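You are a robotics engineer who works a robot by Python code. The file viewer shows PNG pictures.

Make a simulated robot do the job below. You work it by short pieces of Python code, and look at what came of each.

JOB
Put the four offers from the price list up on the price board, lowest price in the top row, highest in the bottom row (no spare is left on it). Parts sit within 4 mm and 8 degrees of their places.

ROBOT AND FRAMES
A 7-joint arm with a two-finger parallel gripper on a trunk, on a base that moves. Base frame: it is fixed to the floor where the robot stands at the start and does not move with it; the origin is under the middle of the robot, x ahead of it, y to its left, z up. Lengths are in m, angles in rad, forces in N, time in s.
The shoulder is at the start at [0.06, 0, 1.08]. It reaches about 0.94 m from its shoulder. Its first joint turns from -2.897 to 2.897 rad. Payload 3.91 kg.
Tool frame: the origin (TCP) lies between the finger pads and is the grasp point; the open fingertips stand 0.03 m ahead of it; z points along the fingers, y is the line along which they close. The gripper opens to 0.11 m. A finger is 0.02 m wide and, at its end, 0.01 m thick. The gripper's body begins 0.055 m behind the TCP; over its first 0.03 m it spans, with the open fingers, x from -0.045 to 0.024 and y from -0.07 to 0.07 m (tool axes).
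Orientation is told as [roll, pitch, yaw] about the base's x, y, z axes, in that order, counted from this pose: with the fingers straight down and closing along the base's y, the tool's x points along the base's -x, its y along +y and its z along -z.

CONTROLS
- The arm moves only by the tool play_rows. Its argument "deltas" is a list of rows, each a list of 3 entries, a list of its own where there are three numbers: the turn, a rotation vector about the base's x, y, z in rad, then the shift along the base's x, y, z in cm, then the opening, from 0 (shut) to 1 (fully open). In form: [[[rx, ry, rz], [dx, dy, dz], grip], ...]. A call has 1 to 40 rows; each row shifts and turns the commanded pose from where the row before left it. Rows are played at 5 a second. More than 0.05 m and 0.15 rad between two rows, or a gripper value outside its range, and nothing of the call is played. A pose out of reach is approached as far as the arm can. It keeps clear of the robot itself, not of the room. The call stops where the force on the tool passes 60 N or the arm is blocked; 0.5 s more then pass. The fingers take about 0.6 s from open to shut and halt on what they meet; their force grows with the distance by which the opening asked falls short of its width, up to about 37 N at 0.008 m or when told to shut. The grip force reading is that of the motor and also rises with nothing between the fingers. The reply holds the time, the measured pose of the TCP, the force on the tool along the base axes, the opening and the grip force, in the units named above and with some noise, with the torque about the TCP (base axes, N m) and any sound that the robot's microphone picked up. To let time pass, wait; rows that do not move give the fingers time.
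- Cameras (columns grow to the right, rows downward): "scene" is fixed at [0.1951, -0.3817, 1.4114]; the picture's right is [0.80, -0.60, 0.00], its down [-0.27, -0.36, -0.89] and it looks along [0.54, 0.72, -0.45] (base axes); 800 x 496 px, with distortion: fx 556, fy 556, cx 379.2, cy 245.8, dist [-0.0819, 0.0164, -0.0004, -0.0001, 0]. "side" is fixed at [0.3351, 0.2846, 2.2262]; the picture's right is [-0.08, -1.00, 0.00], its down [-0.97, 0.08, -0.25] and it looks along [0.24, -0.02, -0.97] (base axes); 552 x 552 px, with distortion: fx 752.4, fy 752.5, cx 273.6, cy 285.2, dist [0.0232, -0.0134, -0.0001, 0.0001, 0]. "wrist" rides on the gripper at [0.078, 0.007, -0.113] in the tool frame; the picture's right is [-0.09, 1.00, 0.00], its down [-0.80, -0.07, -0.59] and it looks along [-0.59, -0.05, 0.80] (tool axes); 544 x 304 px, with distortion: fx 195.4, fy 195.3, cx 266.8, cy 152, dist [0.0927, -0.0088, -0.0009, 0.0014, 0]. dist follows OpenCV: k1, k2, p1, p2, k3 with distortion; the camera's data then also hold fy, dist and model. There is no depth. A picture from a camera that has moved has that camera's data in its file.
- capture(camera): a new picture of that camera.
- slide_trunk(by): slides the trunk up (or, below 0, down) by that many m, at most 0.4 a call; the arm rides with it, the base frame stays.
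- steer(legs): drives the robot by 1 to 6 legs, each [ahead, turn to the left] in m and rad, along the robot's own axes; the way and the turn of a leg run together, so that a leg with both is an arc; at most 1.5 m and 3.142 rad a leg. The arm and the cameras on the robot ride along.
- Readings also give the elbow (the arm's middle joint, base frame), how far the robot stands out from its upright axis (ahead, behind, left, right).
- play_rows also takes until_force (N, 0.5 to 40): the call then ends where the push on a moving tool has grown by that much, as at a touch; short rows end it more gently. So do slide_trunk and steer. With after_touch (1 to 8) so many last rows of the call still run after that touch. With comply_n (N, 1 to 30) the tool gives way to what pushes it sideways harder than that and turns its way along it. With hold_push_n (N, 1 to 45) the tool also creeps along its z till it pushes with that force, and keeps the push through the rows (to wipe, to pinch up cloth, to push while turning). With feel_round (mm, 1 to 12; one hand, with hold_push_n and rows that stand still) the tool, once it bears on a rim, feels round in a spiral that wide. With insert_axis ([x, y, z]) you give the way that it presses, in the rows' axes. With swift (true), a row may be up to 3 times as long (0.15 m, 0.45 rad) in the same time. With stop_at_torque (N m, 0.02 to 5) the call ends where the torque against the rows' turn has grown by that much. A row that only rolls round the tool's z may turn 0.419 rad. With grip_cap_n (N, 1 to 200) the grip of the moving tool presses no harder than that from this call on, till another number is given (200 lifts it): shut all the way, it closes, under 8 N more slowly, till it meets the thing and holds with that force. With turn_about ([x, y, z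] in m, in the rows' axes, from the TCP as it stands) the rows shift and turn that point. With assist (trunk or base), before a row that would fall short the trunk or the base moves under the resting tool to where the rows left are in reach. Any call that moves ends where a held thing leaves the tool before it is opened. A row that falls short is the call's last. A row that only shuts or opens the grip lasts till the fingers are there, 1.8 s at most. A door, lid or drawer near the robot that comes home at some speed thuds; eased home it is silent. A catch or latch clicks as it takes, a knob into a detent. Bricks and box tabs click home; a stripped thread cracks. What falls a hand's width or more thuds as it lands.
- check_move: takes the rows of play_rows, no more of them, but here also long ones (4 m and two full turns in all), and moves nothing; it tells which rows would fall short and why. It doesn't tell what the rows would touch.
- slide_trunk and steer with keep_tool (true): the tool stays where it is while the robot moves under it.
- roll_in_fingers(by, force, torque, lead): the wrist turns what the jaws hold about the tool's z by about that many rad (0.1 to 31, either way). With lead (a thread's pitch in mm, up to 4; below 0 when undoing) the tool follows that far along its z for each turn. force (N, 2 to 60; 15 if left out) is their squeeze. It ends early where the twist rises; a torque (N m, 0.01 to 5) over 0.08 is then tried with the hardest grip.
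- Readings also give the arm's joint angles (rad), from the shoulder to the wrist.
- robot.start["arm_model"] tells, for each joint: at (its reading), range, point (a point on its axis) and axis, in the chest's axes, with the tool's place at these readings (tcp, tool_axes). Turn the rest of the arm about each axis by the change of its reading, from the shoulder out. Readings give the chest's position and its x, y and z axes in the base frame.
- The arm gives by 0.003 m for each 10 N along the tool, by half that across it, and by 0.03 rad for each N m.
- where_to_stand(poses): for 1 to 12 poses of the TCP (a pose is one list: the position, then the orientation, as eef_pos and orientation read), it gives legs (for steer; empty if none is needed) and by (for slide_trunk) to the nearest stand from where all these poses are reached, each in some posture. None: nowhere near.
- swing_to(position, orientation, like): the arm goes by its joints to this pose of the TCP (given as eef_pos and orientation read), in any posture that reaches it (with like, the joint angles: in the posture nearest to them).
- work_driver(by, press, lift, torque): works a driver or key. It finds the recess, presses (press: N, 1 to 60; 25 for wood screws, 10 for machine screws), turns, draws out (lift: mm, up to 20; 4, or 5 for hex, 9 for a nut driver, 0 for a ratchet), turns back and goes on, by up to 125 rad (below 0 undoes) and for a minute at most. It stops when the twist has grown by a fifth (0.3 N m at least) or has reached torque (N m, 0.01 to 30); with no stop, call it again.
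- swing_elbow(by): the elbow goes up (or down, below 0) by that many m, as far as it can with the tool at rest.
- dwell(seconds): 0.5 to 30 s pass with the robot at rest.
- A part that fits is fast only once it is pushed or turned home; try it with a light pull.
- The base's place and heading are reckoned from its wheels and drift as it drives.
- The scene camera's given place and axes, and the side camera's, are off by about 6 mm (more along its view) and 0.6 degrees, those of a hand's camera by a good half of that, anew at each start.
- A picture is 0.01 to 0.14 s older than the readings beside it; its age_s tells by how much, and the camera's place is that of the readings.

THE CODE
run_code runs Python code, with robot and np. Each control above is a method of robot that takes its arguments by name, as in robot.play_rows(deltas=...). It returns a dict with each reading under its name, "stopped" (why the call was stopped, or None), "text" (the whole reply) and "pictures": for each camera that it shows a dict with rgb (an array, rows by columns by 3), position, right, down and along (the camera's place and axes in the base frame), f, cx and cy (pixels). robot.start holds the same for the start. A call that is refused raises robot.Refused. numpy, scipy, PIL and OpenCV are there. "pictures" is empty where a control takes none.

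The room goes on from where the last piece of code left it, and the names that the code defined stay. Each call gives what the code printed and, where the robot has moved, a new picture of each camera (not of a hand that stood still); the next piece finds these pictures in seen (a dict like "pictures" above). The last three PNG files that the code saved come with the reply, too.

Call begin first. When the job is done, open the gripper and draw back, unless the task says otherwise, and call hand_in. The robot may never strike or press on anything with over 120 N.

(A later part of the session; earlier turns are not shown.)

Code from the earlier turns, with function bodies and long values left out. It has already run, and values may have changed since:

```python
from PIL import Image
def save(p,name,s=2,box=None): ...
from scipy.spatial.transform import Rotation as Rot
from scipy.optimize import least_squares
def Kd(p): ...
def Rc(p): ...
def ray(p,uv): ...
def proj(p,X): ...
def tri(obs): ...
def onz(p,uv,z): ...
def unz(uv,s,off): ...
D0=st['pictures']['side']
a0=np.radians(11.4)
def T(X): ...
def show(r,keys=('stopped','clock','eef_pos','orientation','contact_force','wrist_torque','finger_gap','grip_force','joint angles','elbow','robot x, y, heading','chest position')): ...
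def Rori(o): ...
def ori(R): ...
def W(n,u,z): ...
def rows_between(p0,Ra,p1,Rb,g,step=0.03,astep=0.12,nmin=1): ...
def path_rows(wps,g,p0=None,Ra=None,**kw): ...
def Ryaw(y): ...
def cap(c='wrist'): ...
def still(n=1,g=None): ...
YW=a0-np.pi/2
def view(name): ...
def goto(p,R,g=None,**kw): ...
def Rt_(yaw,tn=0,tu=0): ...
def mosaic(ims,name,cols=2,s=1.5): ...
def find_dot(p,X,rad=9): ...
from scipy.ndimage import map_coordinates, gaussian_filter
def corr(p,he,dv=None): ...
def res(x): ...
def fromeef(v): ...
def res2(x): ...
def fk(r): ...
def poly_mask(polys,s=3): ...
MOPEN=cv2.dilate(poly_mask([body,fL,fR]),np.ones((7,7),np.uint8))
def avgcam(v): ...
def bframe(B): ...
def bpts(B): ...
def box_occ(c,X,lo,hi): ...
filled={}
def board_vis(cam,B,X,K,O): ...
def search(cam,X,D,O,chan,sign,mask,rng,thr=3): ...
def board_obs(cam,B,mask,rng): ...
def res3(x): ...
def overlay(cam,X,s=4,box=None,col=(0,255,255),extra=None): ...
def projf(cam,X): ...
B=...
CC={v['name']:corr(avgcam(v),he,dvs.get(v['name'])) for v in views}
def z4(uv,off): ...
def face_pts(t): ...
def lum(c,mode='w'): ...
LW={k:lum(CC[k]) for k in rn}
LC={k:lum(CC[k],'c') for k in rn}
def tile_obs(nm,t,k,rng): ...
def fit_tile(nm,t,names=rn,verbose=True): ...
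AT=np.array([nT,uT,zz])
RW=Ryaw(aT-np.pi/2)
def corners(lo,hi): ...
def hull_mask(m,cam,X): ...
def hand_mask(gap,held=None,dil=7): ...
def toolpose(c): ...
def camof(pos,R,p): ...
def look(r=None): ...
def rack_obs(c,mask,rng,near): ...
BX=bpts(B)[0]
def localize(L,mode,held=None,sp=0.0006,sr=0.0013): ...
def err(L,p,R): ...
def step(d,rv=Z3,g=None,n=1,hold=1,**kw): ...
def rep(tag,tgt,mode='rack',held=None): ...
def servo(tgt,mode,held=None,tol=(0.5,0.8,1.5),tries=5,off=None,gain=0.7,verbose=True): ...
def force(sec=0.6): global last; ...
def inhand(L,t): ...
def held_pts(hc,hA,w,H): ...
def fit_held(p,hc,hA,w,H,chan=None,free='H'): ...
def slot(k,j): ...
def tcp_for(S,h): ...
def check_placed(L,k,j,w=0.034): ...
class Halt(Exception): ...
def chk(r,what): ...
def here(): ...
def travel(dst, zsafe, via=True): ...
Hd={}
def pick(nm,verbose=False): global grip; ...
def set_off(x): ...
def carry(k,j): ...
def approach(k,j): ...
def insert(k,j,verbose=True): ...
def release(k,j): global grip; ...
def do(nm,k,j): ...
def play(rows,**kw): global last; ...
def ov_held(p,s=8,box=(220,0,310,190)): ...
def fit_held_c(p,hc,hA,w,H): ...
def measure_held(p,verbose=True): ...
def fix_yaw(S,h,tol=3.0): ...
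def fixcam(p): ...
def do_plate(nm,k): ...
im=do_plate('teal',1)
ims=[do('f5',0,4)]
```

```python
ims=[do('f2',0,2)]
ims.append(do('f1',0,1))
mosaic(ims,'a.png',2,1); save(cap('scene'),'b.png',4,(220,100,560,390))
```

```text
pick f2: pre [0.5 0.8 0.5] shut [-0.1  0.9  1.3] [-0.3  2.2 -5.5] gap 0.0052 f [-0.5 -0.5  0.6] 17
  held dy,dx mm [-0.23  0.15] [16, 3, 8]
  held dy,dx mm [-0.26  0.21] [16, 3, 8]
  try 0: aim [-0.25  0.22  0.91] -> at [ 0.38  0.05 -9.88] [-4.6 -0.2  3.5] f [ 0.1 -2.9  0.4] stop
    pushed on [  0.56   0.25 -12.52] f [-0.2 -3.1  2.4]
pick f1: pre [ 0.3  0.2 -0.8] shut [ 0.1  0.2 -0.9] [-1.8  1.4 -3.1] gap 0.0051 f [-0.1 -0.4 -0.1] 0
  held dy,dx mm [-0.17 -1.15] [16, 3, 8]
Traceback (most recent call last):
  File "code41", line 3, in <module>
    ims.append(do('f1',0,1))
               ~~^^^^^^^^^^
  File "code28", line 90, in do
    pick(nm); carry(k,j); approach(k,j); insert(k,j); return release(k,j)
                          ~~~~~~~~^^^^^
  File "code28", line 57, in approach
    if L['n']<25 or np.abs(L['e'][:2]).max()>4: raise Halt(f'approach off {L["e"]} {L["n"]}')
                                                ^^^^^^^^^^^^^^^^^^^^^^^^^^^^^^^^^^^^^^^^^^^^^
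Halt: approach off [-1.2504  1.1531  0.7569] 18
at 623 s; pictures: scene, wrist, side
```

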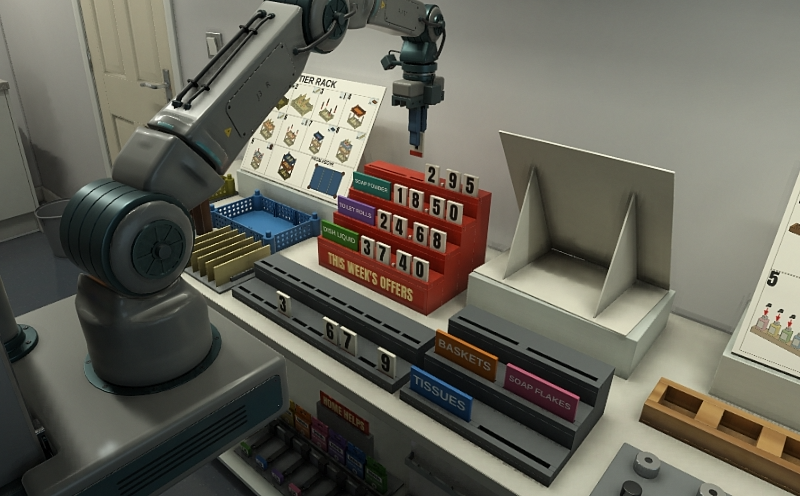

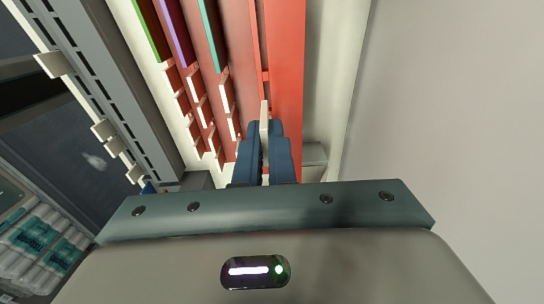

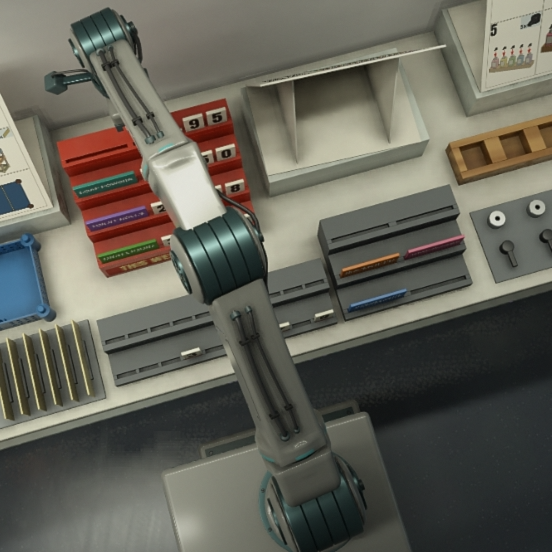

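```python
def approach(k,j,nmin=12):
    S=slot(k,j); pt=S+[0,0,0.05]-RW@Hd['off']
    if here()[2]>pt[2]+0.01: chk(goto(pt,RW,step=0.015),'lower')
    still(1); L=servo(S+[0,0,0.05],'board',Hd['held'],off=Hd['off'],tries=0,verbose=True)
    x1,n1=measure_held(L['p'])
    if L['n']<nmin or np.abs(L['e'][:2]).max()>4: raise Halt(f'approach off {L["e"]} {L["n"]}')
    chk(step(-(AT.T@L['e'])/1000+[0,0,-0.038],n=8,until_force=4),'approach')
    L=servo(S+[0,0,0.012],'board',Hd['held'],off=Hd['off'],tries=0,verbose=True)
    x2,n2=measure_held(L['p'])
    good=[x for x,n_ in((x1,n1),(x2,n2)) if n_[1]>=2 and n_[0]>=8]
    x=np.mean(good,0) if good else np.zeros(2)
    if np.abs(x).max()>0.0018: raise Halt('tile shifted in hand')
    x[0]*=0.5; set_off(x); Hd['L']=L
approach(0,1); L=Hd['L']
Image.fromarray(overlay(L['cam'],L['X'],8,(200,0,340,130),extra=L['q'])).save('a.png')
```

```text
servo 0 [-1.34  1.14  0.84] [-3.3  0.  -4.5] 18 0.1
  held dy,dx mm [-0.17 -1.15] [16, 3, 8]
  servo 0 [ 1.35 -0.13 -2.71] [-3.2  0.7 -5.1] 13 0.1
  held dy,dx mm [-0.19 -1.17] [16, 3, 8]
at 625 s; pictures: scene, wrist, side, a.png
```

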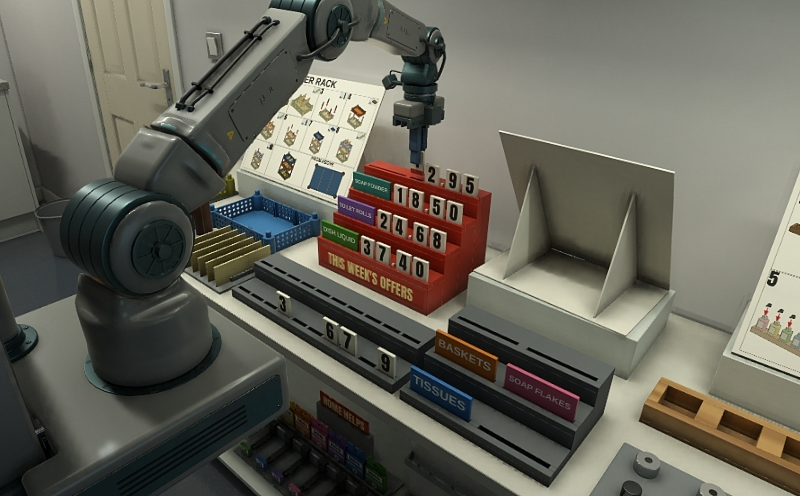

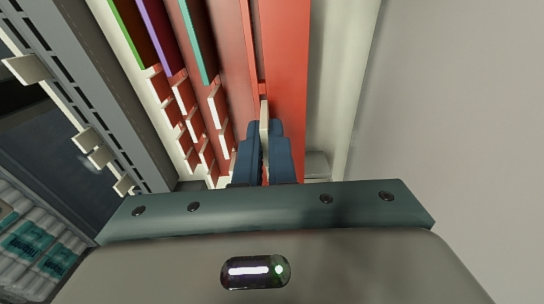

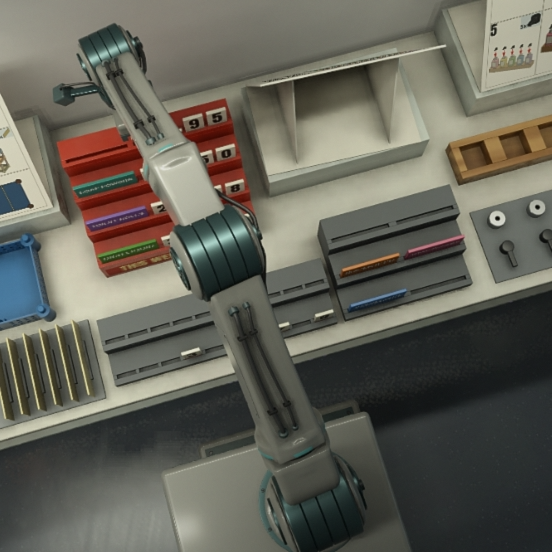

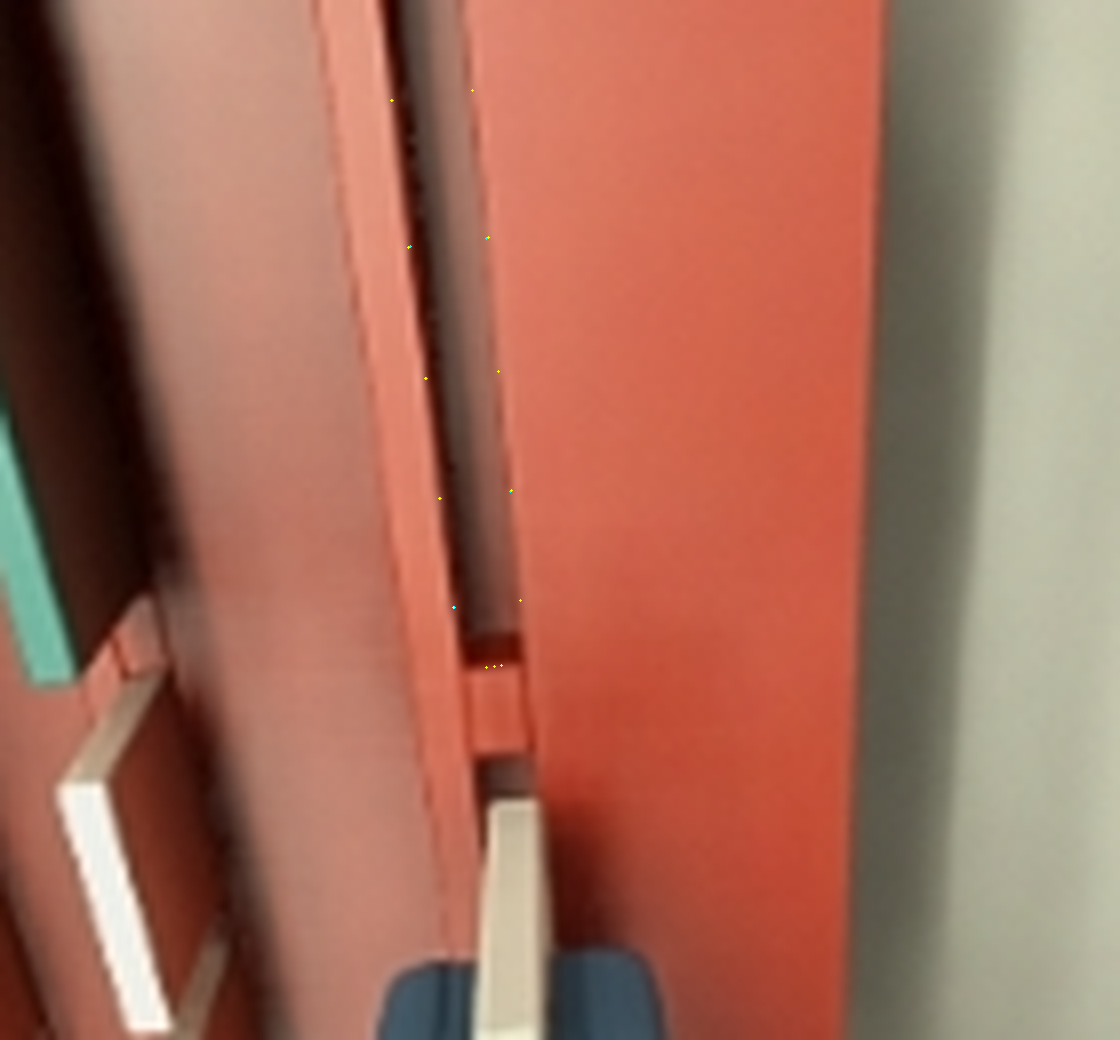

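```python
insert(0,1); im=release(0,1)
pick('orange'); S=carry(0,0); approach(0,0,nmin=6); L=Hd['L']
Image.fromarray(overlay(L['cam'],L['X'],6,(170,0,370,190),extra=L['q'])).save('a.png')
save(cap('scene'),'b.png',5,(300,90,510,330))
```

```text
try 0: aim [-0.25  0.07  0.08] -> at [  0.01  -0.27 -12.81] [-3.3 -0.8 -3.7] f [ 0.7 -0.6  0.7] stop
pick orange: pre [-0.4  0.8  0.3] shut [-0.2  1.1  0.3] [-1.1 -3.1 -4. ] gap 0.0051 f [0.4 0.2 0.4] 24
  servo 0 [-1.39 -0.04  8.14] [0.1 3.2 4.5] 3 0.09
  held dy,dx mm [-0.41  0.15] [16, 3, 8]
Traceback (most recent call last):
  File "code43", line 3, in <module>
    pick('orange'); S=carry(0,0); approach(0,0,nmin=6); L=Hd['L']
                                  ~~~~~~~~^^^^^^^^^^^^
  File "code42", line 7, in approach
    if L['n']<nmin or np.abs(L['e'][:2]).max()>4: raise Halt(f'approach off {L["e"]} {L["n"]}')
                                                  ^^^^^^^^^^^^^^^^^^^^^^^^^^^^^^^^^^^^^^^^^^^^^
Halt: approach off [-1.3915 -0.0433  8.1441] 3
at 656 s; pictures: scene, wrist, side
```

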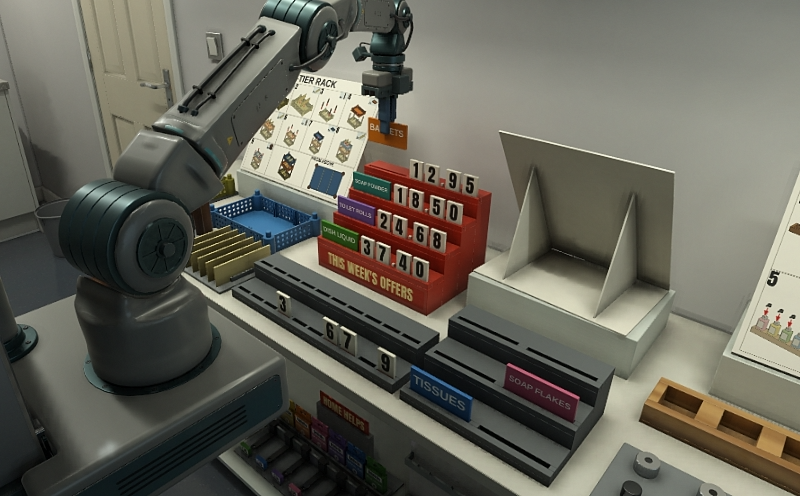

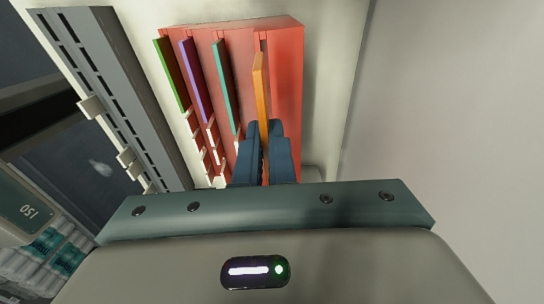

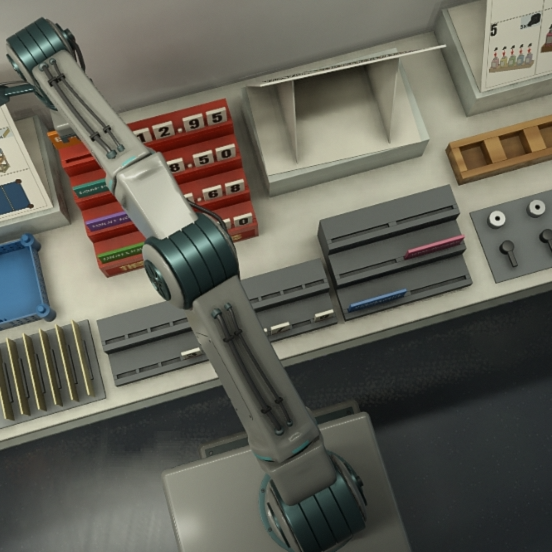

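```python
def extra_pts():
    o,A=bframe(B); X=[];D=[];O=[];K=[]
    for t in np.linspace(0.03,0.205,20): X.append([XB,t,0]);D.append([0,1,0]);O.append([-1,0,0]);K.append(0)
    for t in np.linspace(B[10]+0.002,B[8]-0.0015,4):
        for sg in(-1,1): X.append([sg*SEAM/2+SEAMC,t,0]);D.append([0,1,0]);O.append([sg,0,0]);K.append(1)
    for t in(-.0012,0,.0012): X.append([t,B[10],0]);D.append([1,0,0]);O.append([0,1,0]);K.append(2)
    return o+np.array(X)@A,np.array(D,float)@A,np.array(O,float)@A,np.array(K)
def extra_obs(c,mask,rng):
    X,D,O,K=extra_pts(); im=c['rgb'].astype(float)
    ch=gaussian_filter(im[...,0]-im[...,1],0.5); red=gaussian_filter(im@[0.6,0.3,0.1],0.5)
    ok,q,nr,gm,sc=search(c,X,D,O,ch,np.ones(len(X)),mask,rng,thr=10)
    ok2,q2,nr2,_,_=search(c,X,D,O,red,np.ones(len(X)),None,rng,thr=5); s=K==2; ok[s]=ok2[s];q[s]=q2[s]
    uv=projf(c,X); r_=min(rng,1.8); ss=np.arange(-r_-1.2,r_+1.21,0.1)
    for i in np.where(K==1)[0]:
        pp=uv[i]+ss[:,None]*nr[i]; pr=map_coordinates(red,[pp[:,1],pp[:,0]],order=3); v=pr[:-24]+pr[24:]-2*pr[12:-12]; a=v.argmax()
        ok[i]=(0<a<len(v)-1) and v[a]>6; q[i]=uv[i]+ss[12:-12][a]*nr[i]
    return X,D,O,K,ok,q,nr
XB=B[20];SEAM=B[6];SEAMC=0.0
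for nm,c,mk_ in(('after1',Hd['Lafter']['cam'],hand_mask(0.022)),('b1',CC['b1'],MOPEN),('b2',CC['b2'],MOPEN),('b3',CC['b3'],MOPEN)):
    X,D,O,K,ok,q,nr=extra_obs(c,mk_,2.0); e=np.sum((q-projf(c,X))*nr,1); sc=np.sum((projf(c,X+O*0.001)-projf(c,X))*nr,1)
    print(nm,[np.round((e/sc)[ok&(K==k)],2) for k in range(3)])
chk(goto(S+[0,0,0.03]-RW@Hd['off'],RW,step=0.01),'lower'); still(1)
L=look(); c=camof(L['pos'],L['R'],L['p']); X,D,O,K,ok,q,nr=extra_obs(c,hand_mask(L['gap'],Hd['held']),2.5)
Image.fromarray(overlay(c,X,8,(220,0,330,150),extra=q[ok])).save('a.png'); print([int(ok[K==k].sum()) for k in range(3)])
```

```text
after1 [array([-0.22, -0.33, -0.32, -0.21, -0.1 , -0.19, -0.19, -0.  , -0.  , -0.08, -0.24, -0.08]), array([], dtype=float64), array([], dtype=float64)]
b1 [array([0.  , 0.  , 0.12, 0.23, 0.11, 0.11, 0.11, 0.11, 0.21, 0.1 , 0.1 , 0.  ]), array([], dtype=float64), array([], dtype=float64)]
b2 [array([ 0.18,  0.09,  0.  , -0.08]), array([], dtype=float64), array([], dtype=float64)]
b3 [array([-0.11, -0.1 , -0.21, -0.1 , -0.2 , -0.1 ,  0.  ,  0.  , -0.09,  0.09]), array([ 0.  , -0.76,  0.1 , -0.86,  0.1 , -0.95,  0.19, -1.04]), array([-0.26, -0.17, -0.17])]
[14, 8, 3]
at 657 s; pictures: scene, wrist, side, a.png
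```

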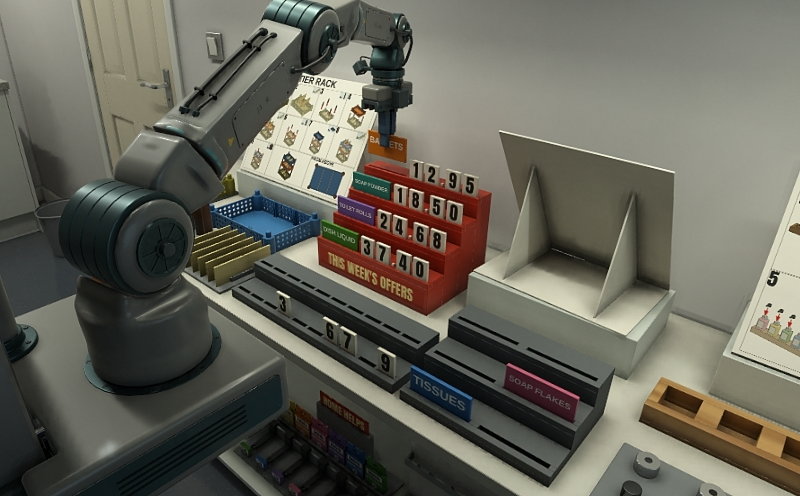

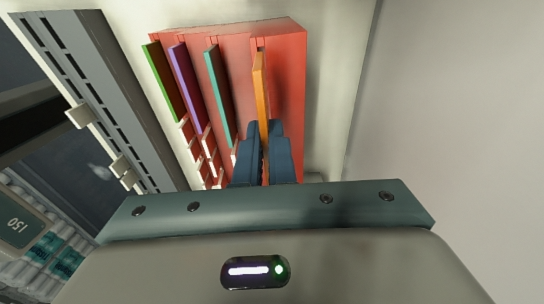

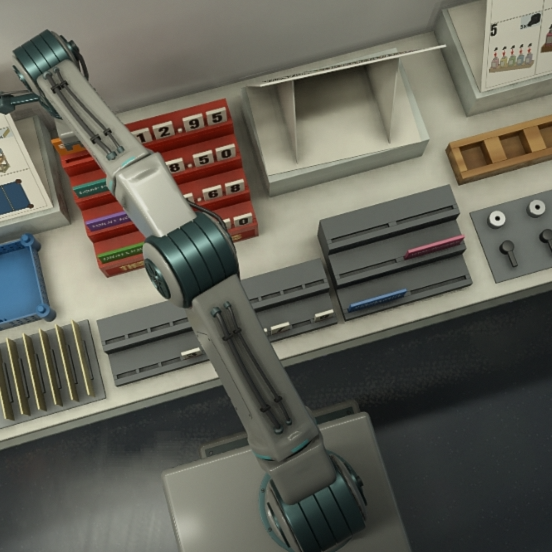

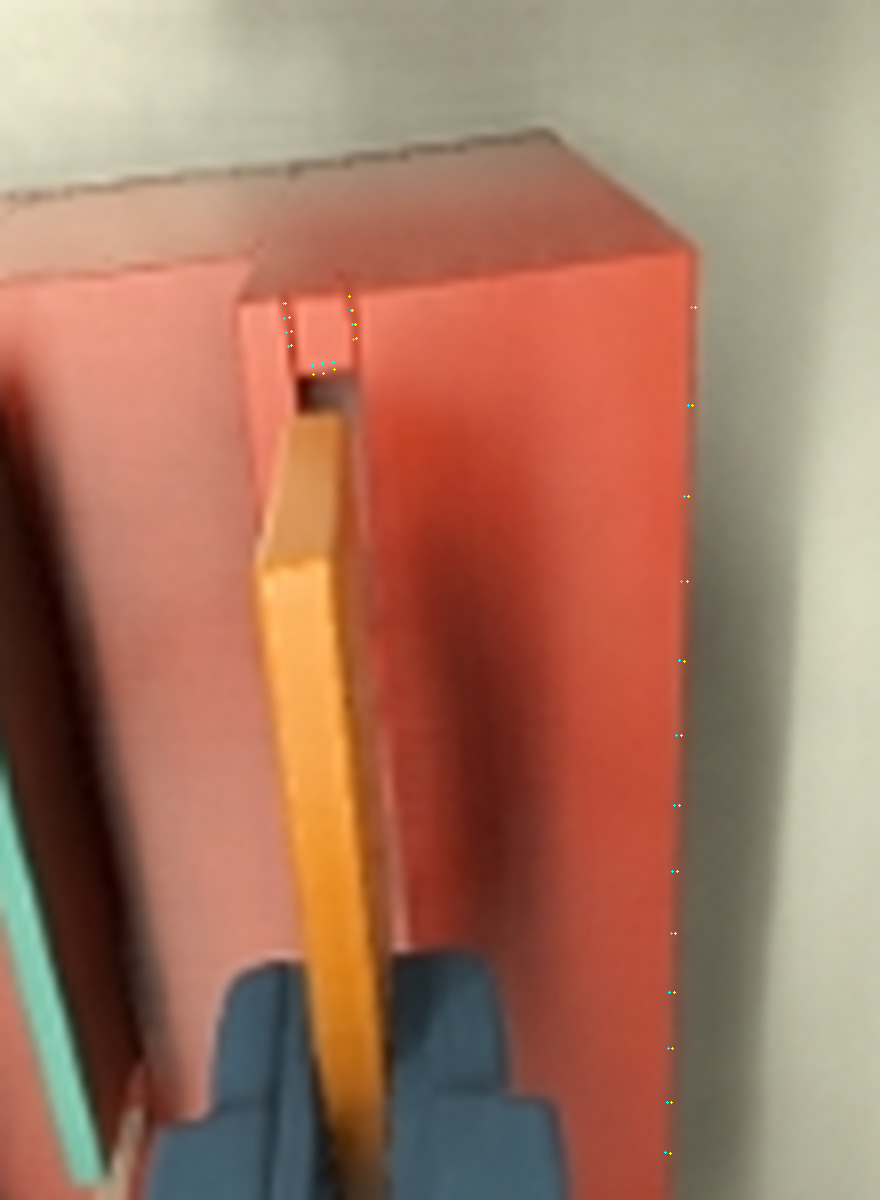

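```python
def localize(L,mode,held=None,sp=0.0006,sr=0.0013):
    mask=hand_mask(L['gap'],held); x=np.zeros(6)
    def mk(x): return camof(L['pos']+x[:3],Rot.from_rotvec(x[3:]).as_matrix()@L['R'],L['p'])
    for rng in(2.8,1.6,1.2):
        c=mk(x)
        if mode=='board':
            j,q,nr=board_obs(c,B,mask,rng); X=BX[j]
            X2,D,O,K,ok,q2,nr2=extra_obs(c,mask,rng); ok&=K!=1
            X=np.vstack([X,X2[ok]]);q=np.vstack([q,q2[ok]]);nr=np.vstack([nr,nr2[ok]])
        else: X,q,nr=rack_obs(c,mask,rng,T(L['pos']))
        def rs(x):
            e=np.sum((projf(mk(x),X)-q)*nr,1)/0.4
            return np.r_[0.8*np.sign(e)*np.sqrt(np.log1p(e*e)),x[:3]/sp,x[3:]/sr]
        s=least_squares(rs,x,x_scale=0.001,loss='linear'); x=s.x
    c=mk(x); e=np.sum((projf(c,X)-q)*nr,1)
    L.update(vpos=L['pos']+x[:3],vR=Rot.from_rotvec(x[3:]).as_matrix()@L['R'],cam=c,X=X,q=q,n=len(X),rms=float(np.median(np.abs(e))) if len(e) else 9,dx=x)
    return L
L=servo(S+[0,0,0.03],'board',Hd['held'],off=Hd['off'],tries=0); x1,n1=measure_held(L['p'])
chk(step(-(AT.T@L['e'])/1000+[0,0,-0.018],n=6,until_force=4),'approach')
L=servo(S+[0,0,0.012],'board',Hd['held'],off=Hd['off'],tries=0); x2,n2=measure_held(L['p'])
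x=(x1+x2)/2; x[0]*=0.5; set_off(x)
fix_yaw(S,0.012,tol=4)
try: insert(0,0)
finally:
    L=localize(look(),'board',Hd['held']); Image.fromarray(overlay(L['cam'],L['X'],8,(220,0,330,150),extra=L['q'])).save('a.png')
    save(cap('scene'),'b.png',5,(300,90,510,330))
```

```text
servo 0 [-0.17  1.26 -0.32] [ 2.3  2.1 -3.4] 19 0.1
  held dy,dx mm [-0.62  0.21] [11, 3, 8]
  servo 0 [ 1.12 -0.26 -0.61] [ 1.1  1.6 -4.8] 17 0.09
  held dy,dx mm [-0.63  0.22] [13, 3, 7]
  yaw [ 1.1  1.6 -4.8] [ 0.81 -0.07 -0.61]
  yaw [ 1.1  1.6 -3.9] [ 0.7  -0.01 -0.51]
  try 0: aim [-0.36 -0.37 -0.34] -> at [ -0.28  -0.13 -11.44] [-0.9  1.5 -3.4] f [ 0.8 -0.1  0.8] stop
at 667 s; pictures: scene, wrist, side, a.png, b.png
```

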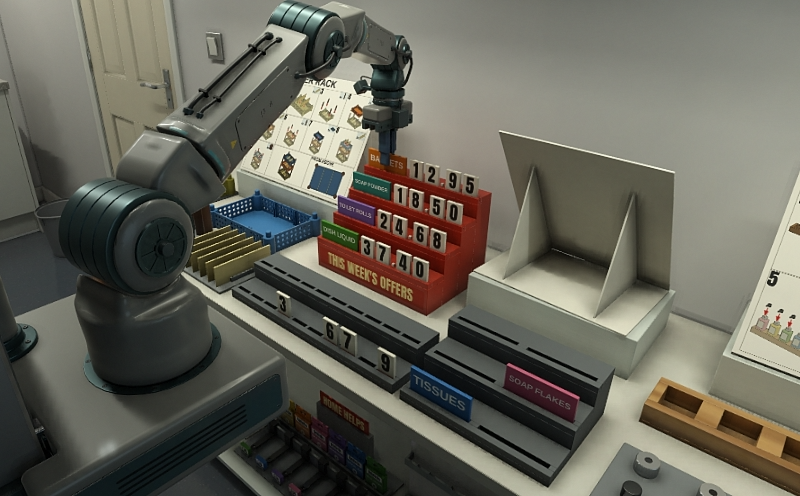

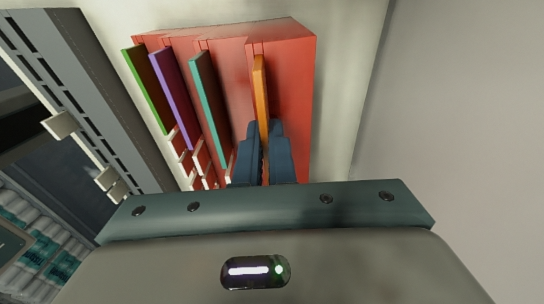

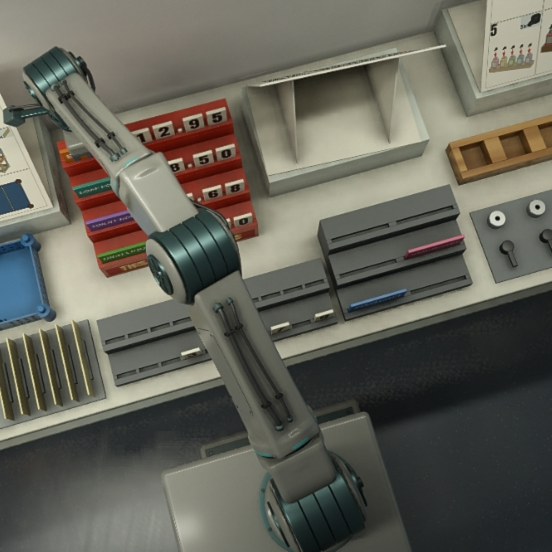

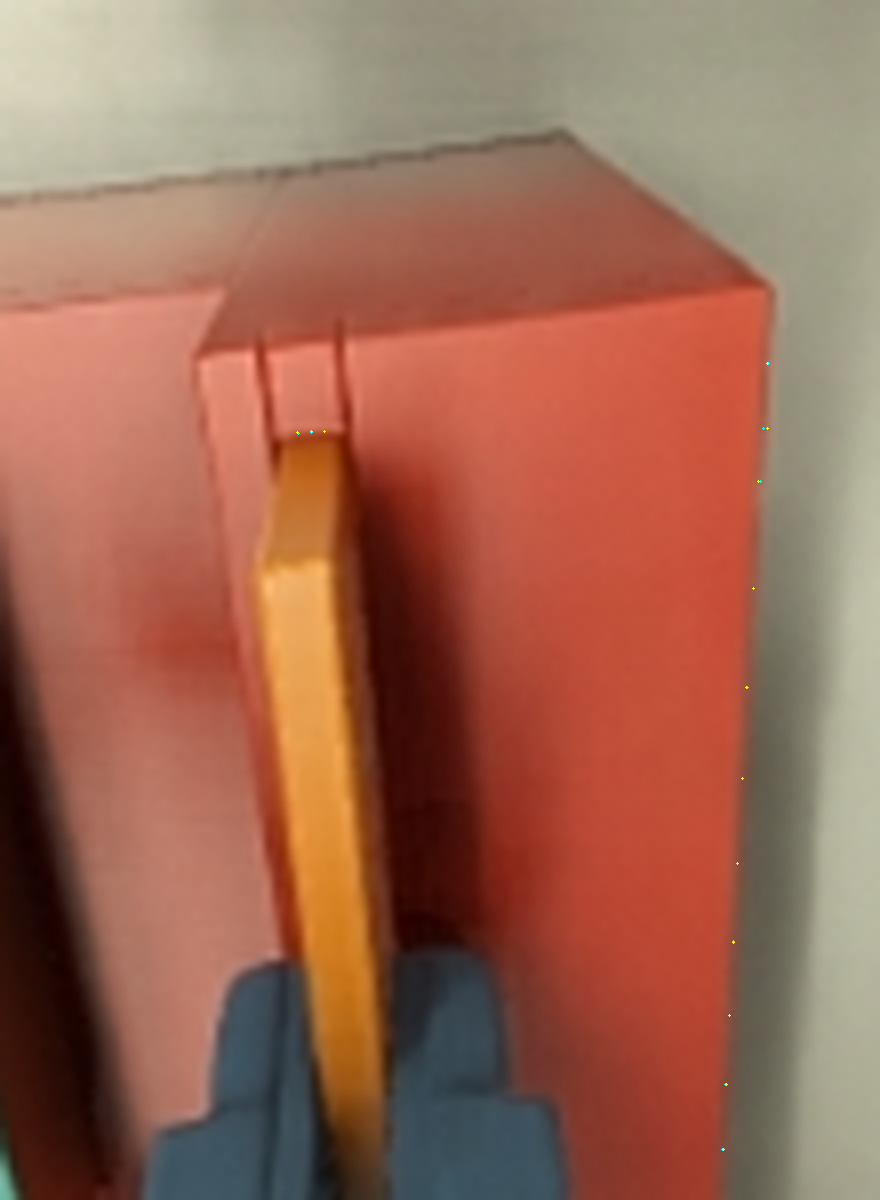

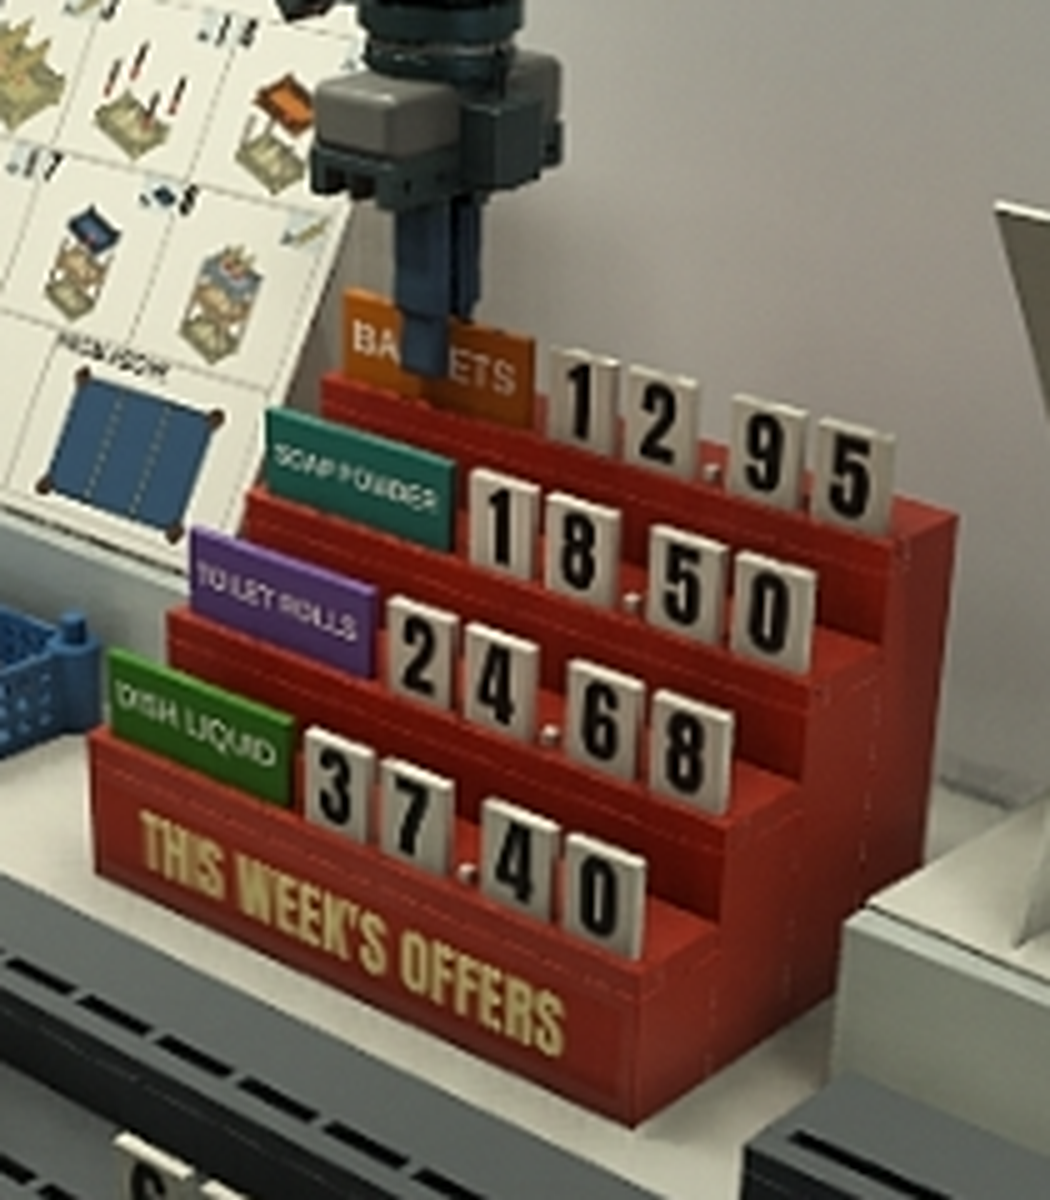

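```python
release(0,0)
chk(goto(W(0.90,0.30,1.17),RW),'back'); grip=1.0; still(2)
fin=[]
for p_,R_ in[((0.92,0.25,1.16),RW),((0.92,0.35,1.16),Rt_(YW,0.25)),((0.86,0.27,1.16),Rt_(a0)),((0.77,0.26,1.08),Rt_(a0,0,-0.55))]:
    chk(goto(W(*p_),R_),'view'); still(1); fin.append(look())
def nominal(k,j):
    S=slot(k,j); return np.r_[T(S)[:2],S[2]+0.040,0.0102,0.108 if j==0 else 0.034,0.006]
for i,L in enumerate(fin):
    k=f'fin{i}'; CC[k]=camof(L['pos'],L['R'],L['p']); LW[k]=lum(CC[k]); LC[k]=lum(CC[k],'c')
for k in range(4):
    for j in range(5):
        t0=nominal(k,j); t=fit_tile('x',t0,names=['fin0','fin1','fin2','fin3'],verbose=False)
        print(k,j,filled[(k,j)],'top off n,u,z mm',np.round((t-t0)[:3]*1000,1),'yaw deg',round(np.degrees(t[3]-t0[3]),1))
allX=np.vstack([face_pts(nominal(k,j))[0] for k in range(4) for j in range(5)])
Image.fromarray(overlay(CC['fin0'],allX,6,(170,0,390,190),col=(0,0,255))).save('a.png')
im=overlay(CC['fin3'],allX,5,(130,0,420,200),col=(0,0,255)); Image.fromarray(np.ascontiguousarray(im[::-1,::-1])).save('b.png')
```

```text
0 0 orange top off n,u,z mm [-1.1  0.6  1.1] yaw deg 0.4
0 1 f1 top off n,u,z mm [-0.8  0.8  0.4] yaw deg 0.4
0 2 f2 top off n,u,z mm [ 0.   0.7 -0. ] yaw deg -0.1
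0 3 b9 top off n,u,z mm [-0.3  1.  -0.2] yaw deg 0.4
0 4 f5 top off n,u,z mm [ 0.   0.5 -0.1] yaw deg 0.5
1 0 teal top off n,u,z mm [-0.7  0.1 -0.4] yaw deg 0.5
1 1 b1 top off n,u,z mm [-0.7  0.7  0.6] yaw deg -0.6
1 2 f8 top off n,u,z mm [-0.4  0.6  0.8] yaw deg -0.1
1 3 b5 top off n,u,z mm [-0.4  0.8  0.3] yaw deg 0.0
1 4 f0 top off n,u,z mm [ 0.4  0.8 -0.1] yaw deg 0.3
2 0 purple top off n,u,z mm [-0.3  0.3 -1.5] yaw deg 0.1
2 1 b2 top off n,u,z mm [-0.5  0.5  1. ] yaw deg 0.3
2 2 f4 top off n,u,z mm [-0.5  0.4  1. ] yaw deg 0.0
2 3 b6 top off n,u,z mm [0.1 0.4 0.7] yaw deg 0.3
2 4 b8 top off n,u,z mm [-0.2  0.1  0.4] yaw deg 0.1
3 0 green top off n,u,z mm [ 0.  -1.2  0.1] yaw deg 0.2
3 1 b3 top off n,u,z mm [-0.2  0.5  0.6] yaw deg 0.1
3 2 b7 top off n,u,z mm [-0.   0.3  0.8] yaw deg 0.4
3 3 b4 top off n,u,z mm [0.2 0.4 0.8] yaw deg 0.4
3 4 b0 top off n,u,z mm [-0.3  0.5  0.8] yaw deg -0.1
at 681 s; pictures: scene, wrist, side, a.png, b.png
```

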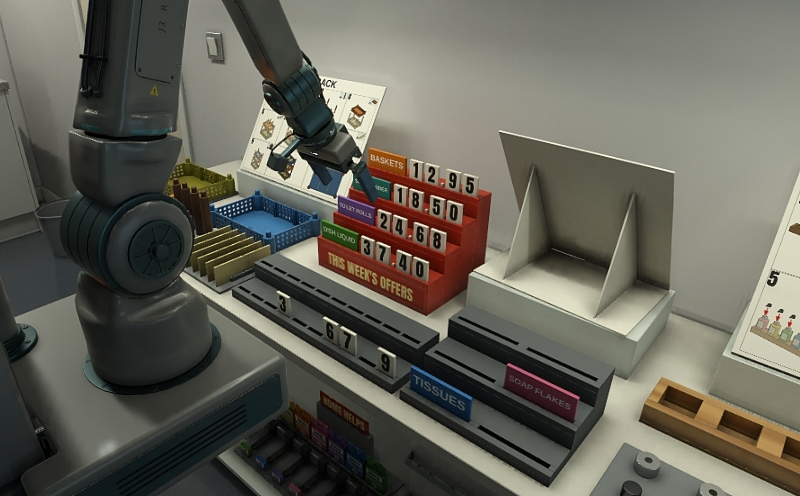

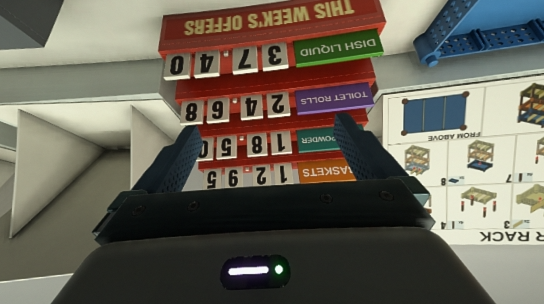

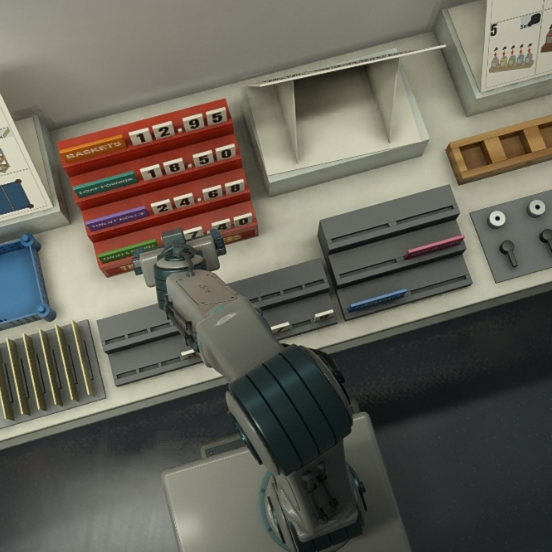

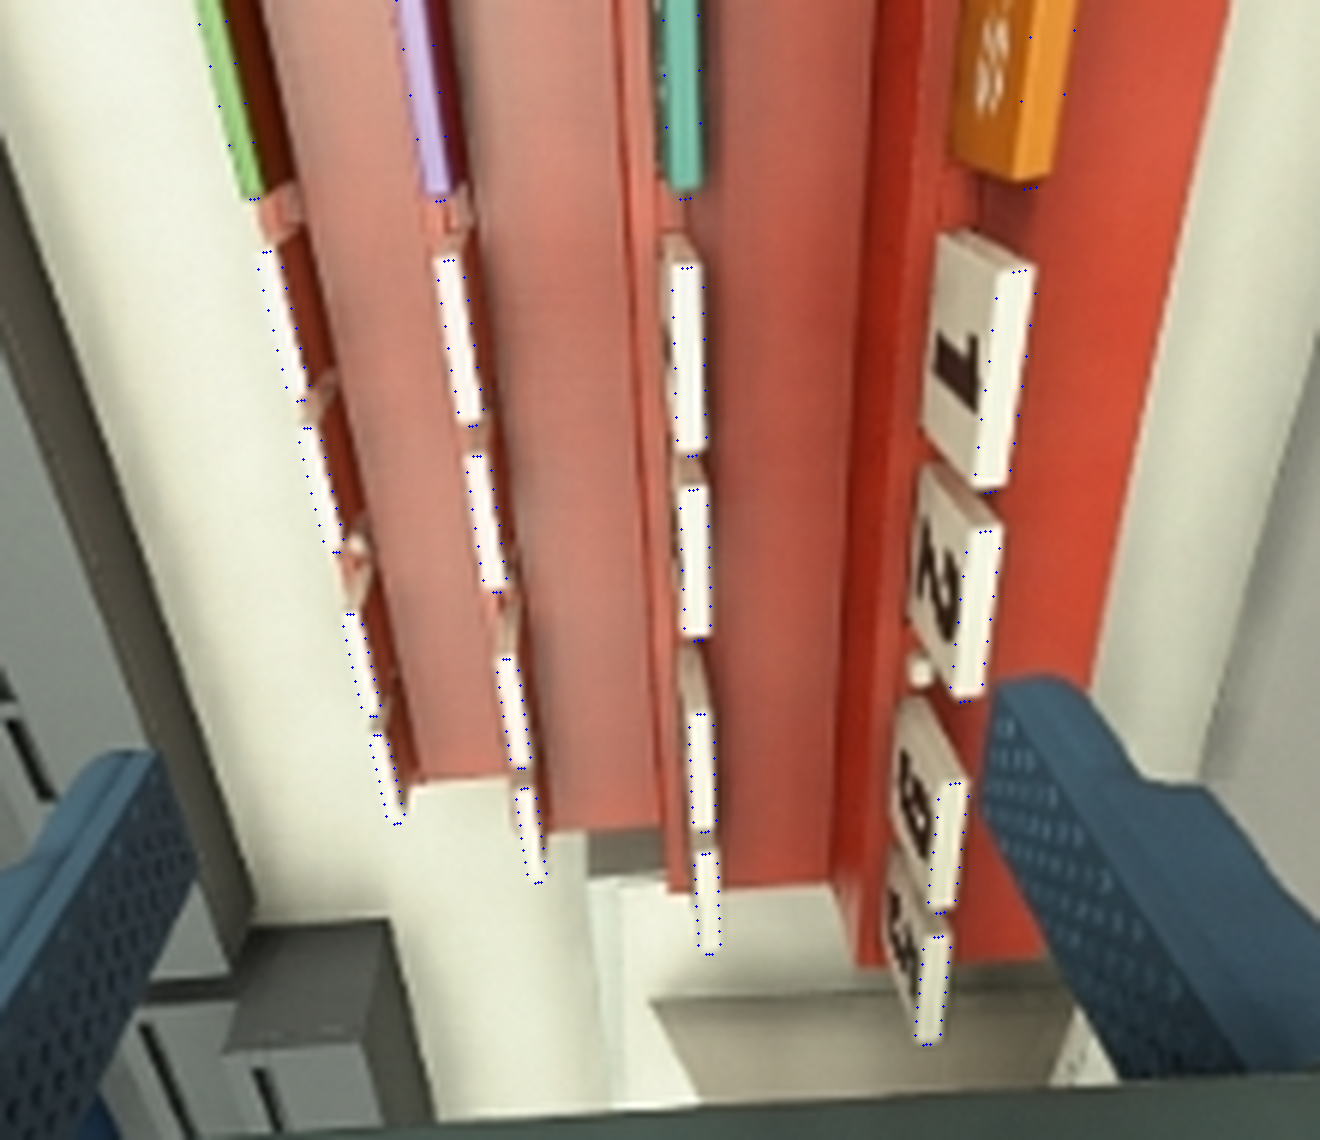

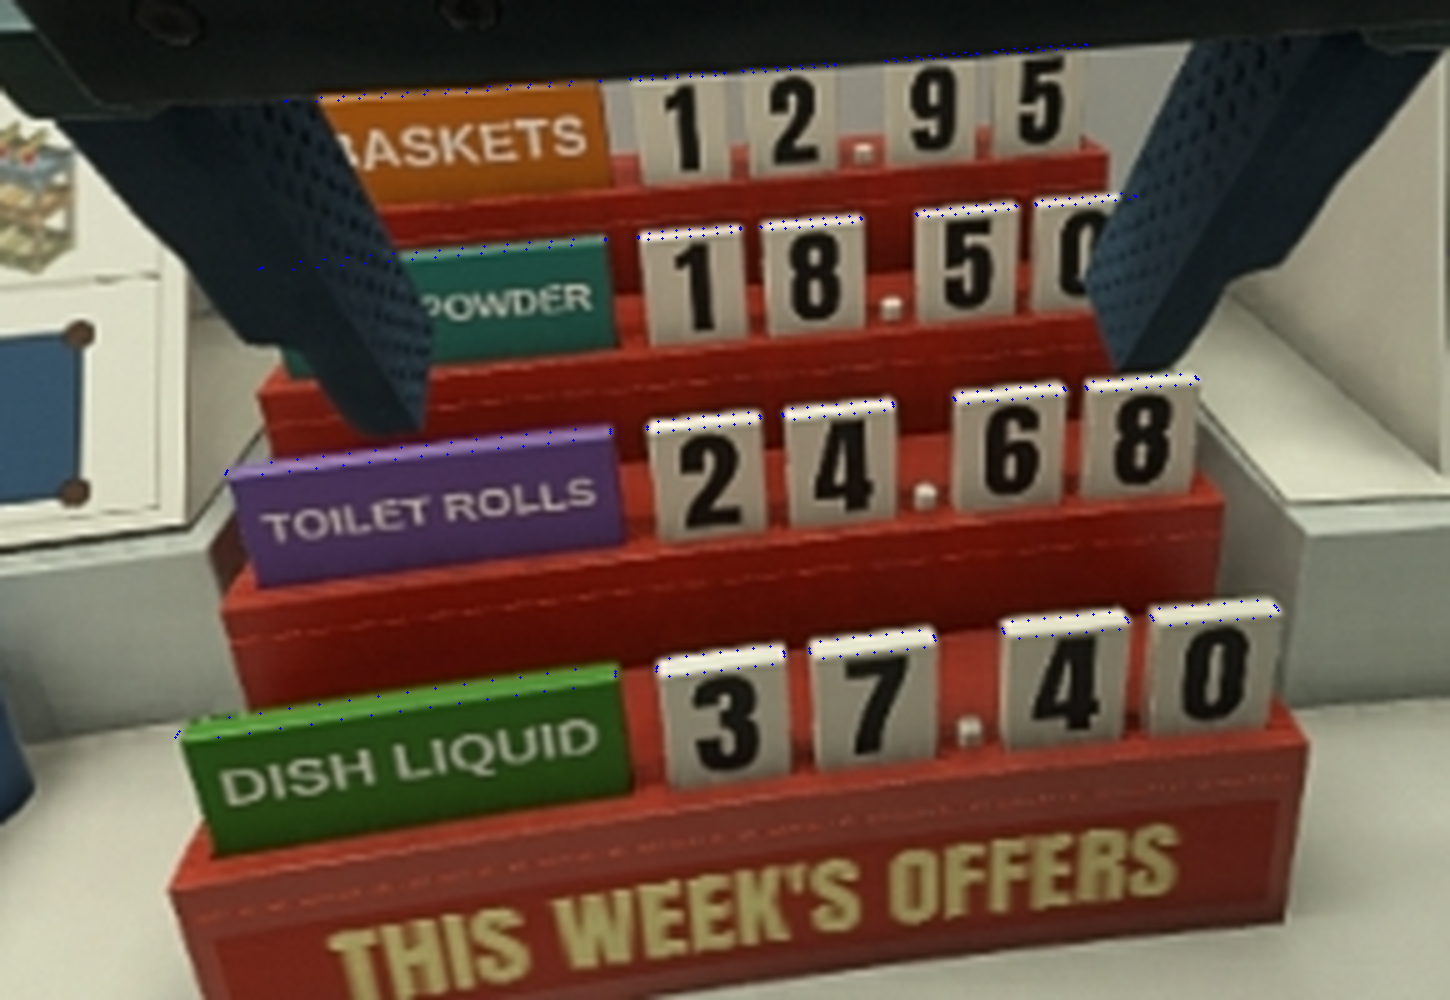

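```python
chk(goto(W(0.70,0.20,1.26),Ryaw(a0)),'away')
last=robot.steer(legs=[[-0.22,0]]); show(last)
last=robot.dwell(seconds=2)
sc=cap('scene'); sd=cap('side')
mosaic([D0['rgb'],sd['rgb']],'a.png',2,1.4); save(sc,'b.png',3,(220,120,700,496))
```

```text
{'stopped': None, 'clock': 684.5, 'eef_pos': [0.4379, 0.2883, 1.2594], 'orientation': [0.001, -0.002, 0.2], 'contact_force': [-0.2, 0.4, 0.5], 'wrist_torque': [-0.01, -0.04, -0.04], 'finger_gap': 0.1098, 'grip_force': 0.1, 'joint angles': [0.401, -0.061, 0.464, 1.927, 0.031, 1.269, 0.063], 'elbow': [0.1016, 0.1961, 1.5347], 'robot x, y, heading': [0.0327, 0.1708, 0.21], 'chest position': [0.0321, 0.1701, 1.1496]}
at 686 s; pictures: scene, wrist, side, a.png, b.png
```

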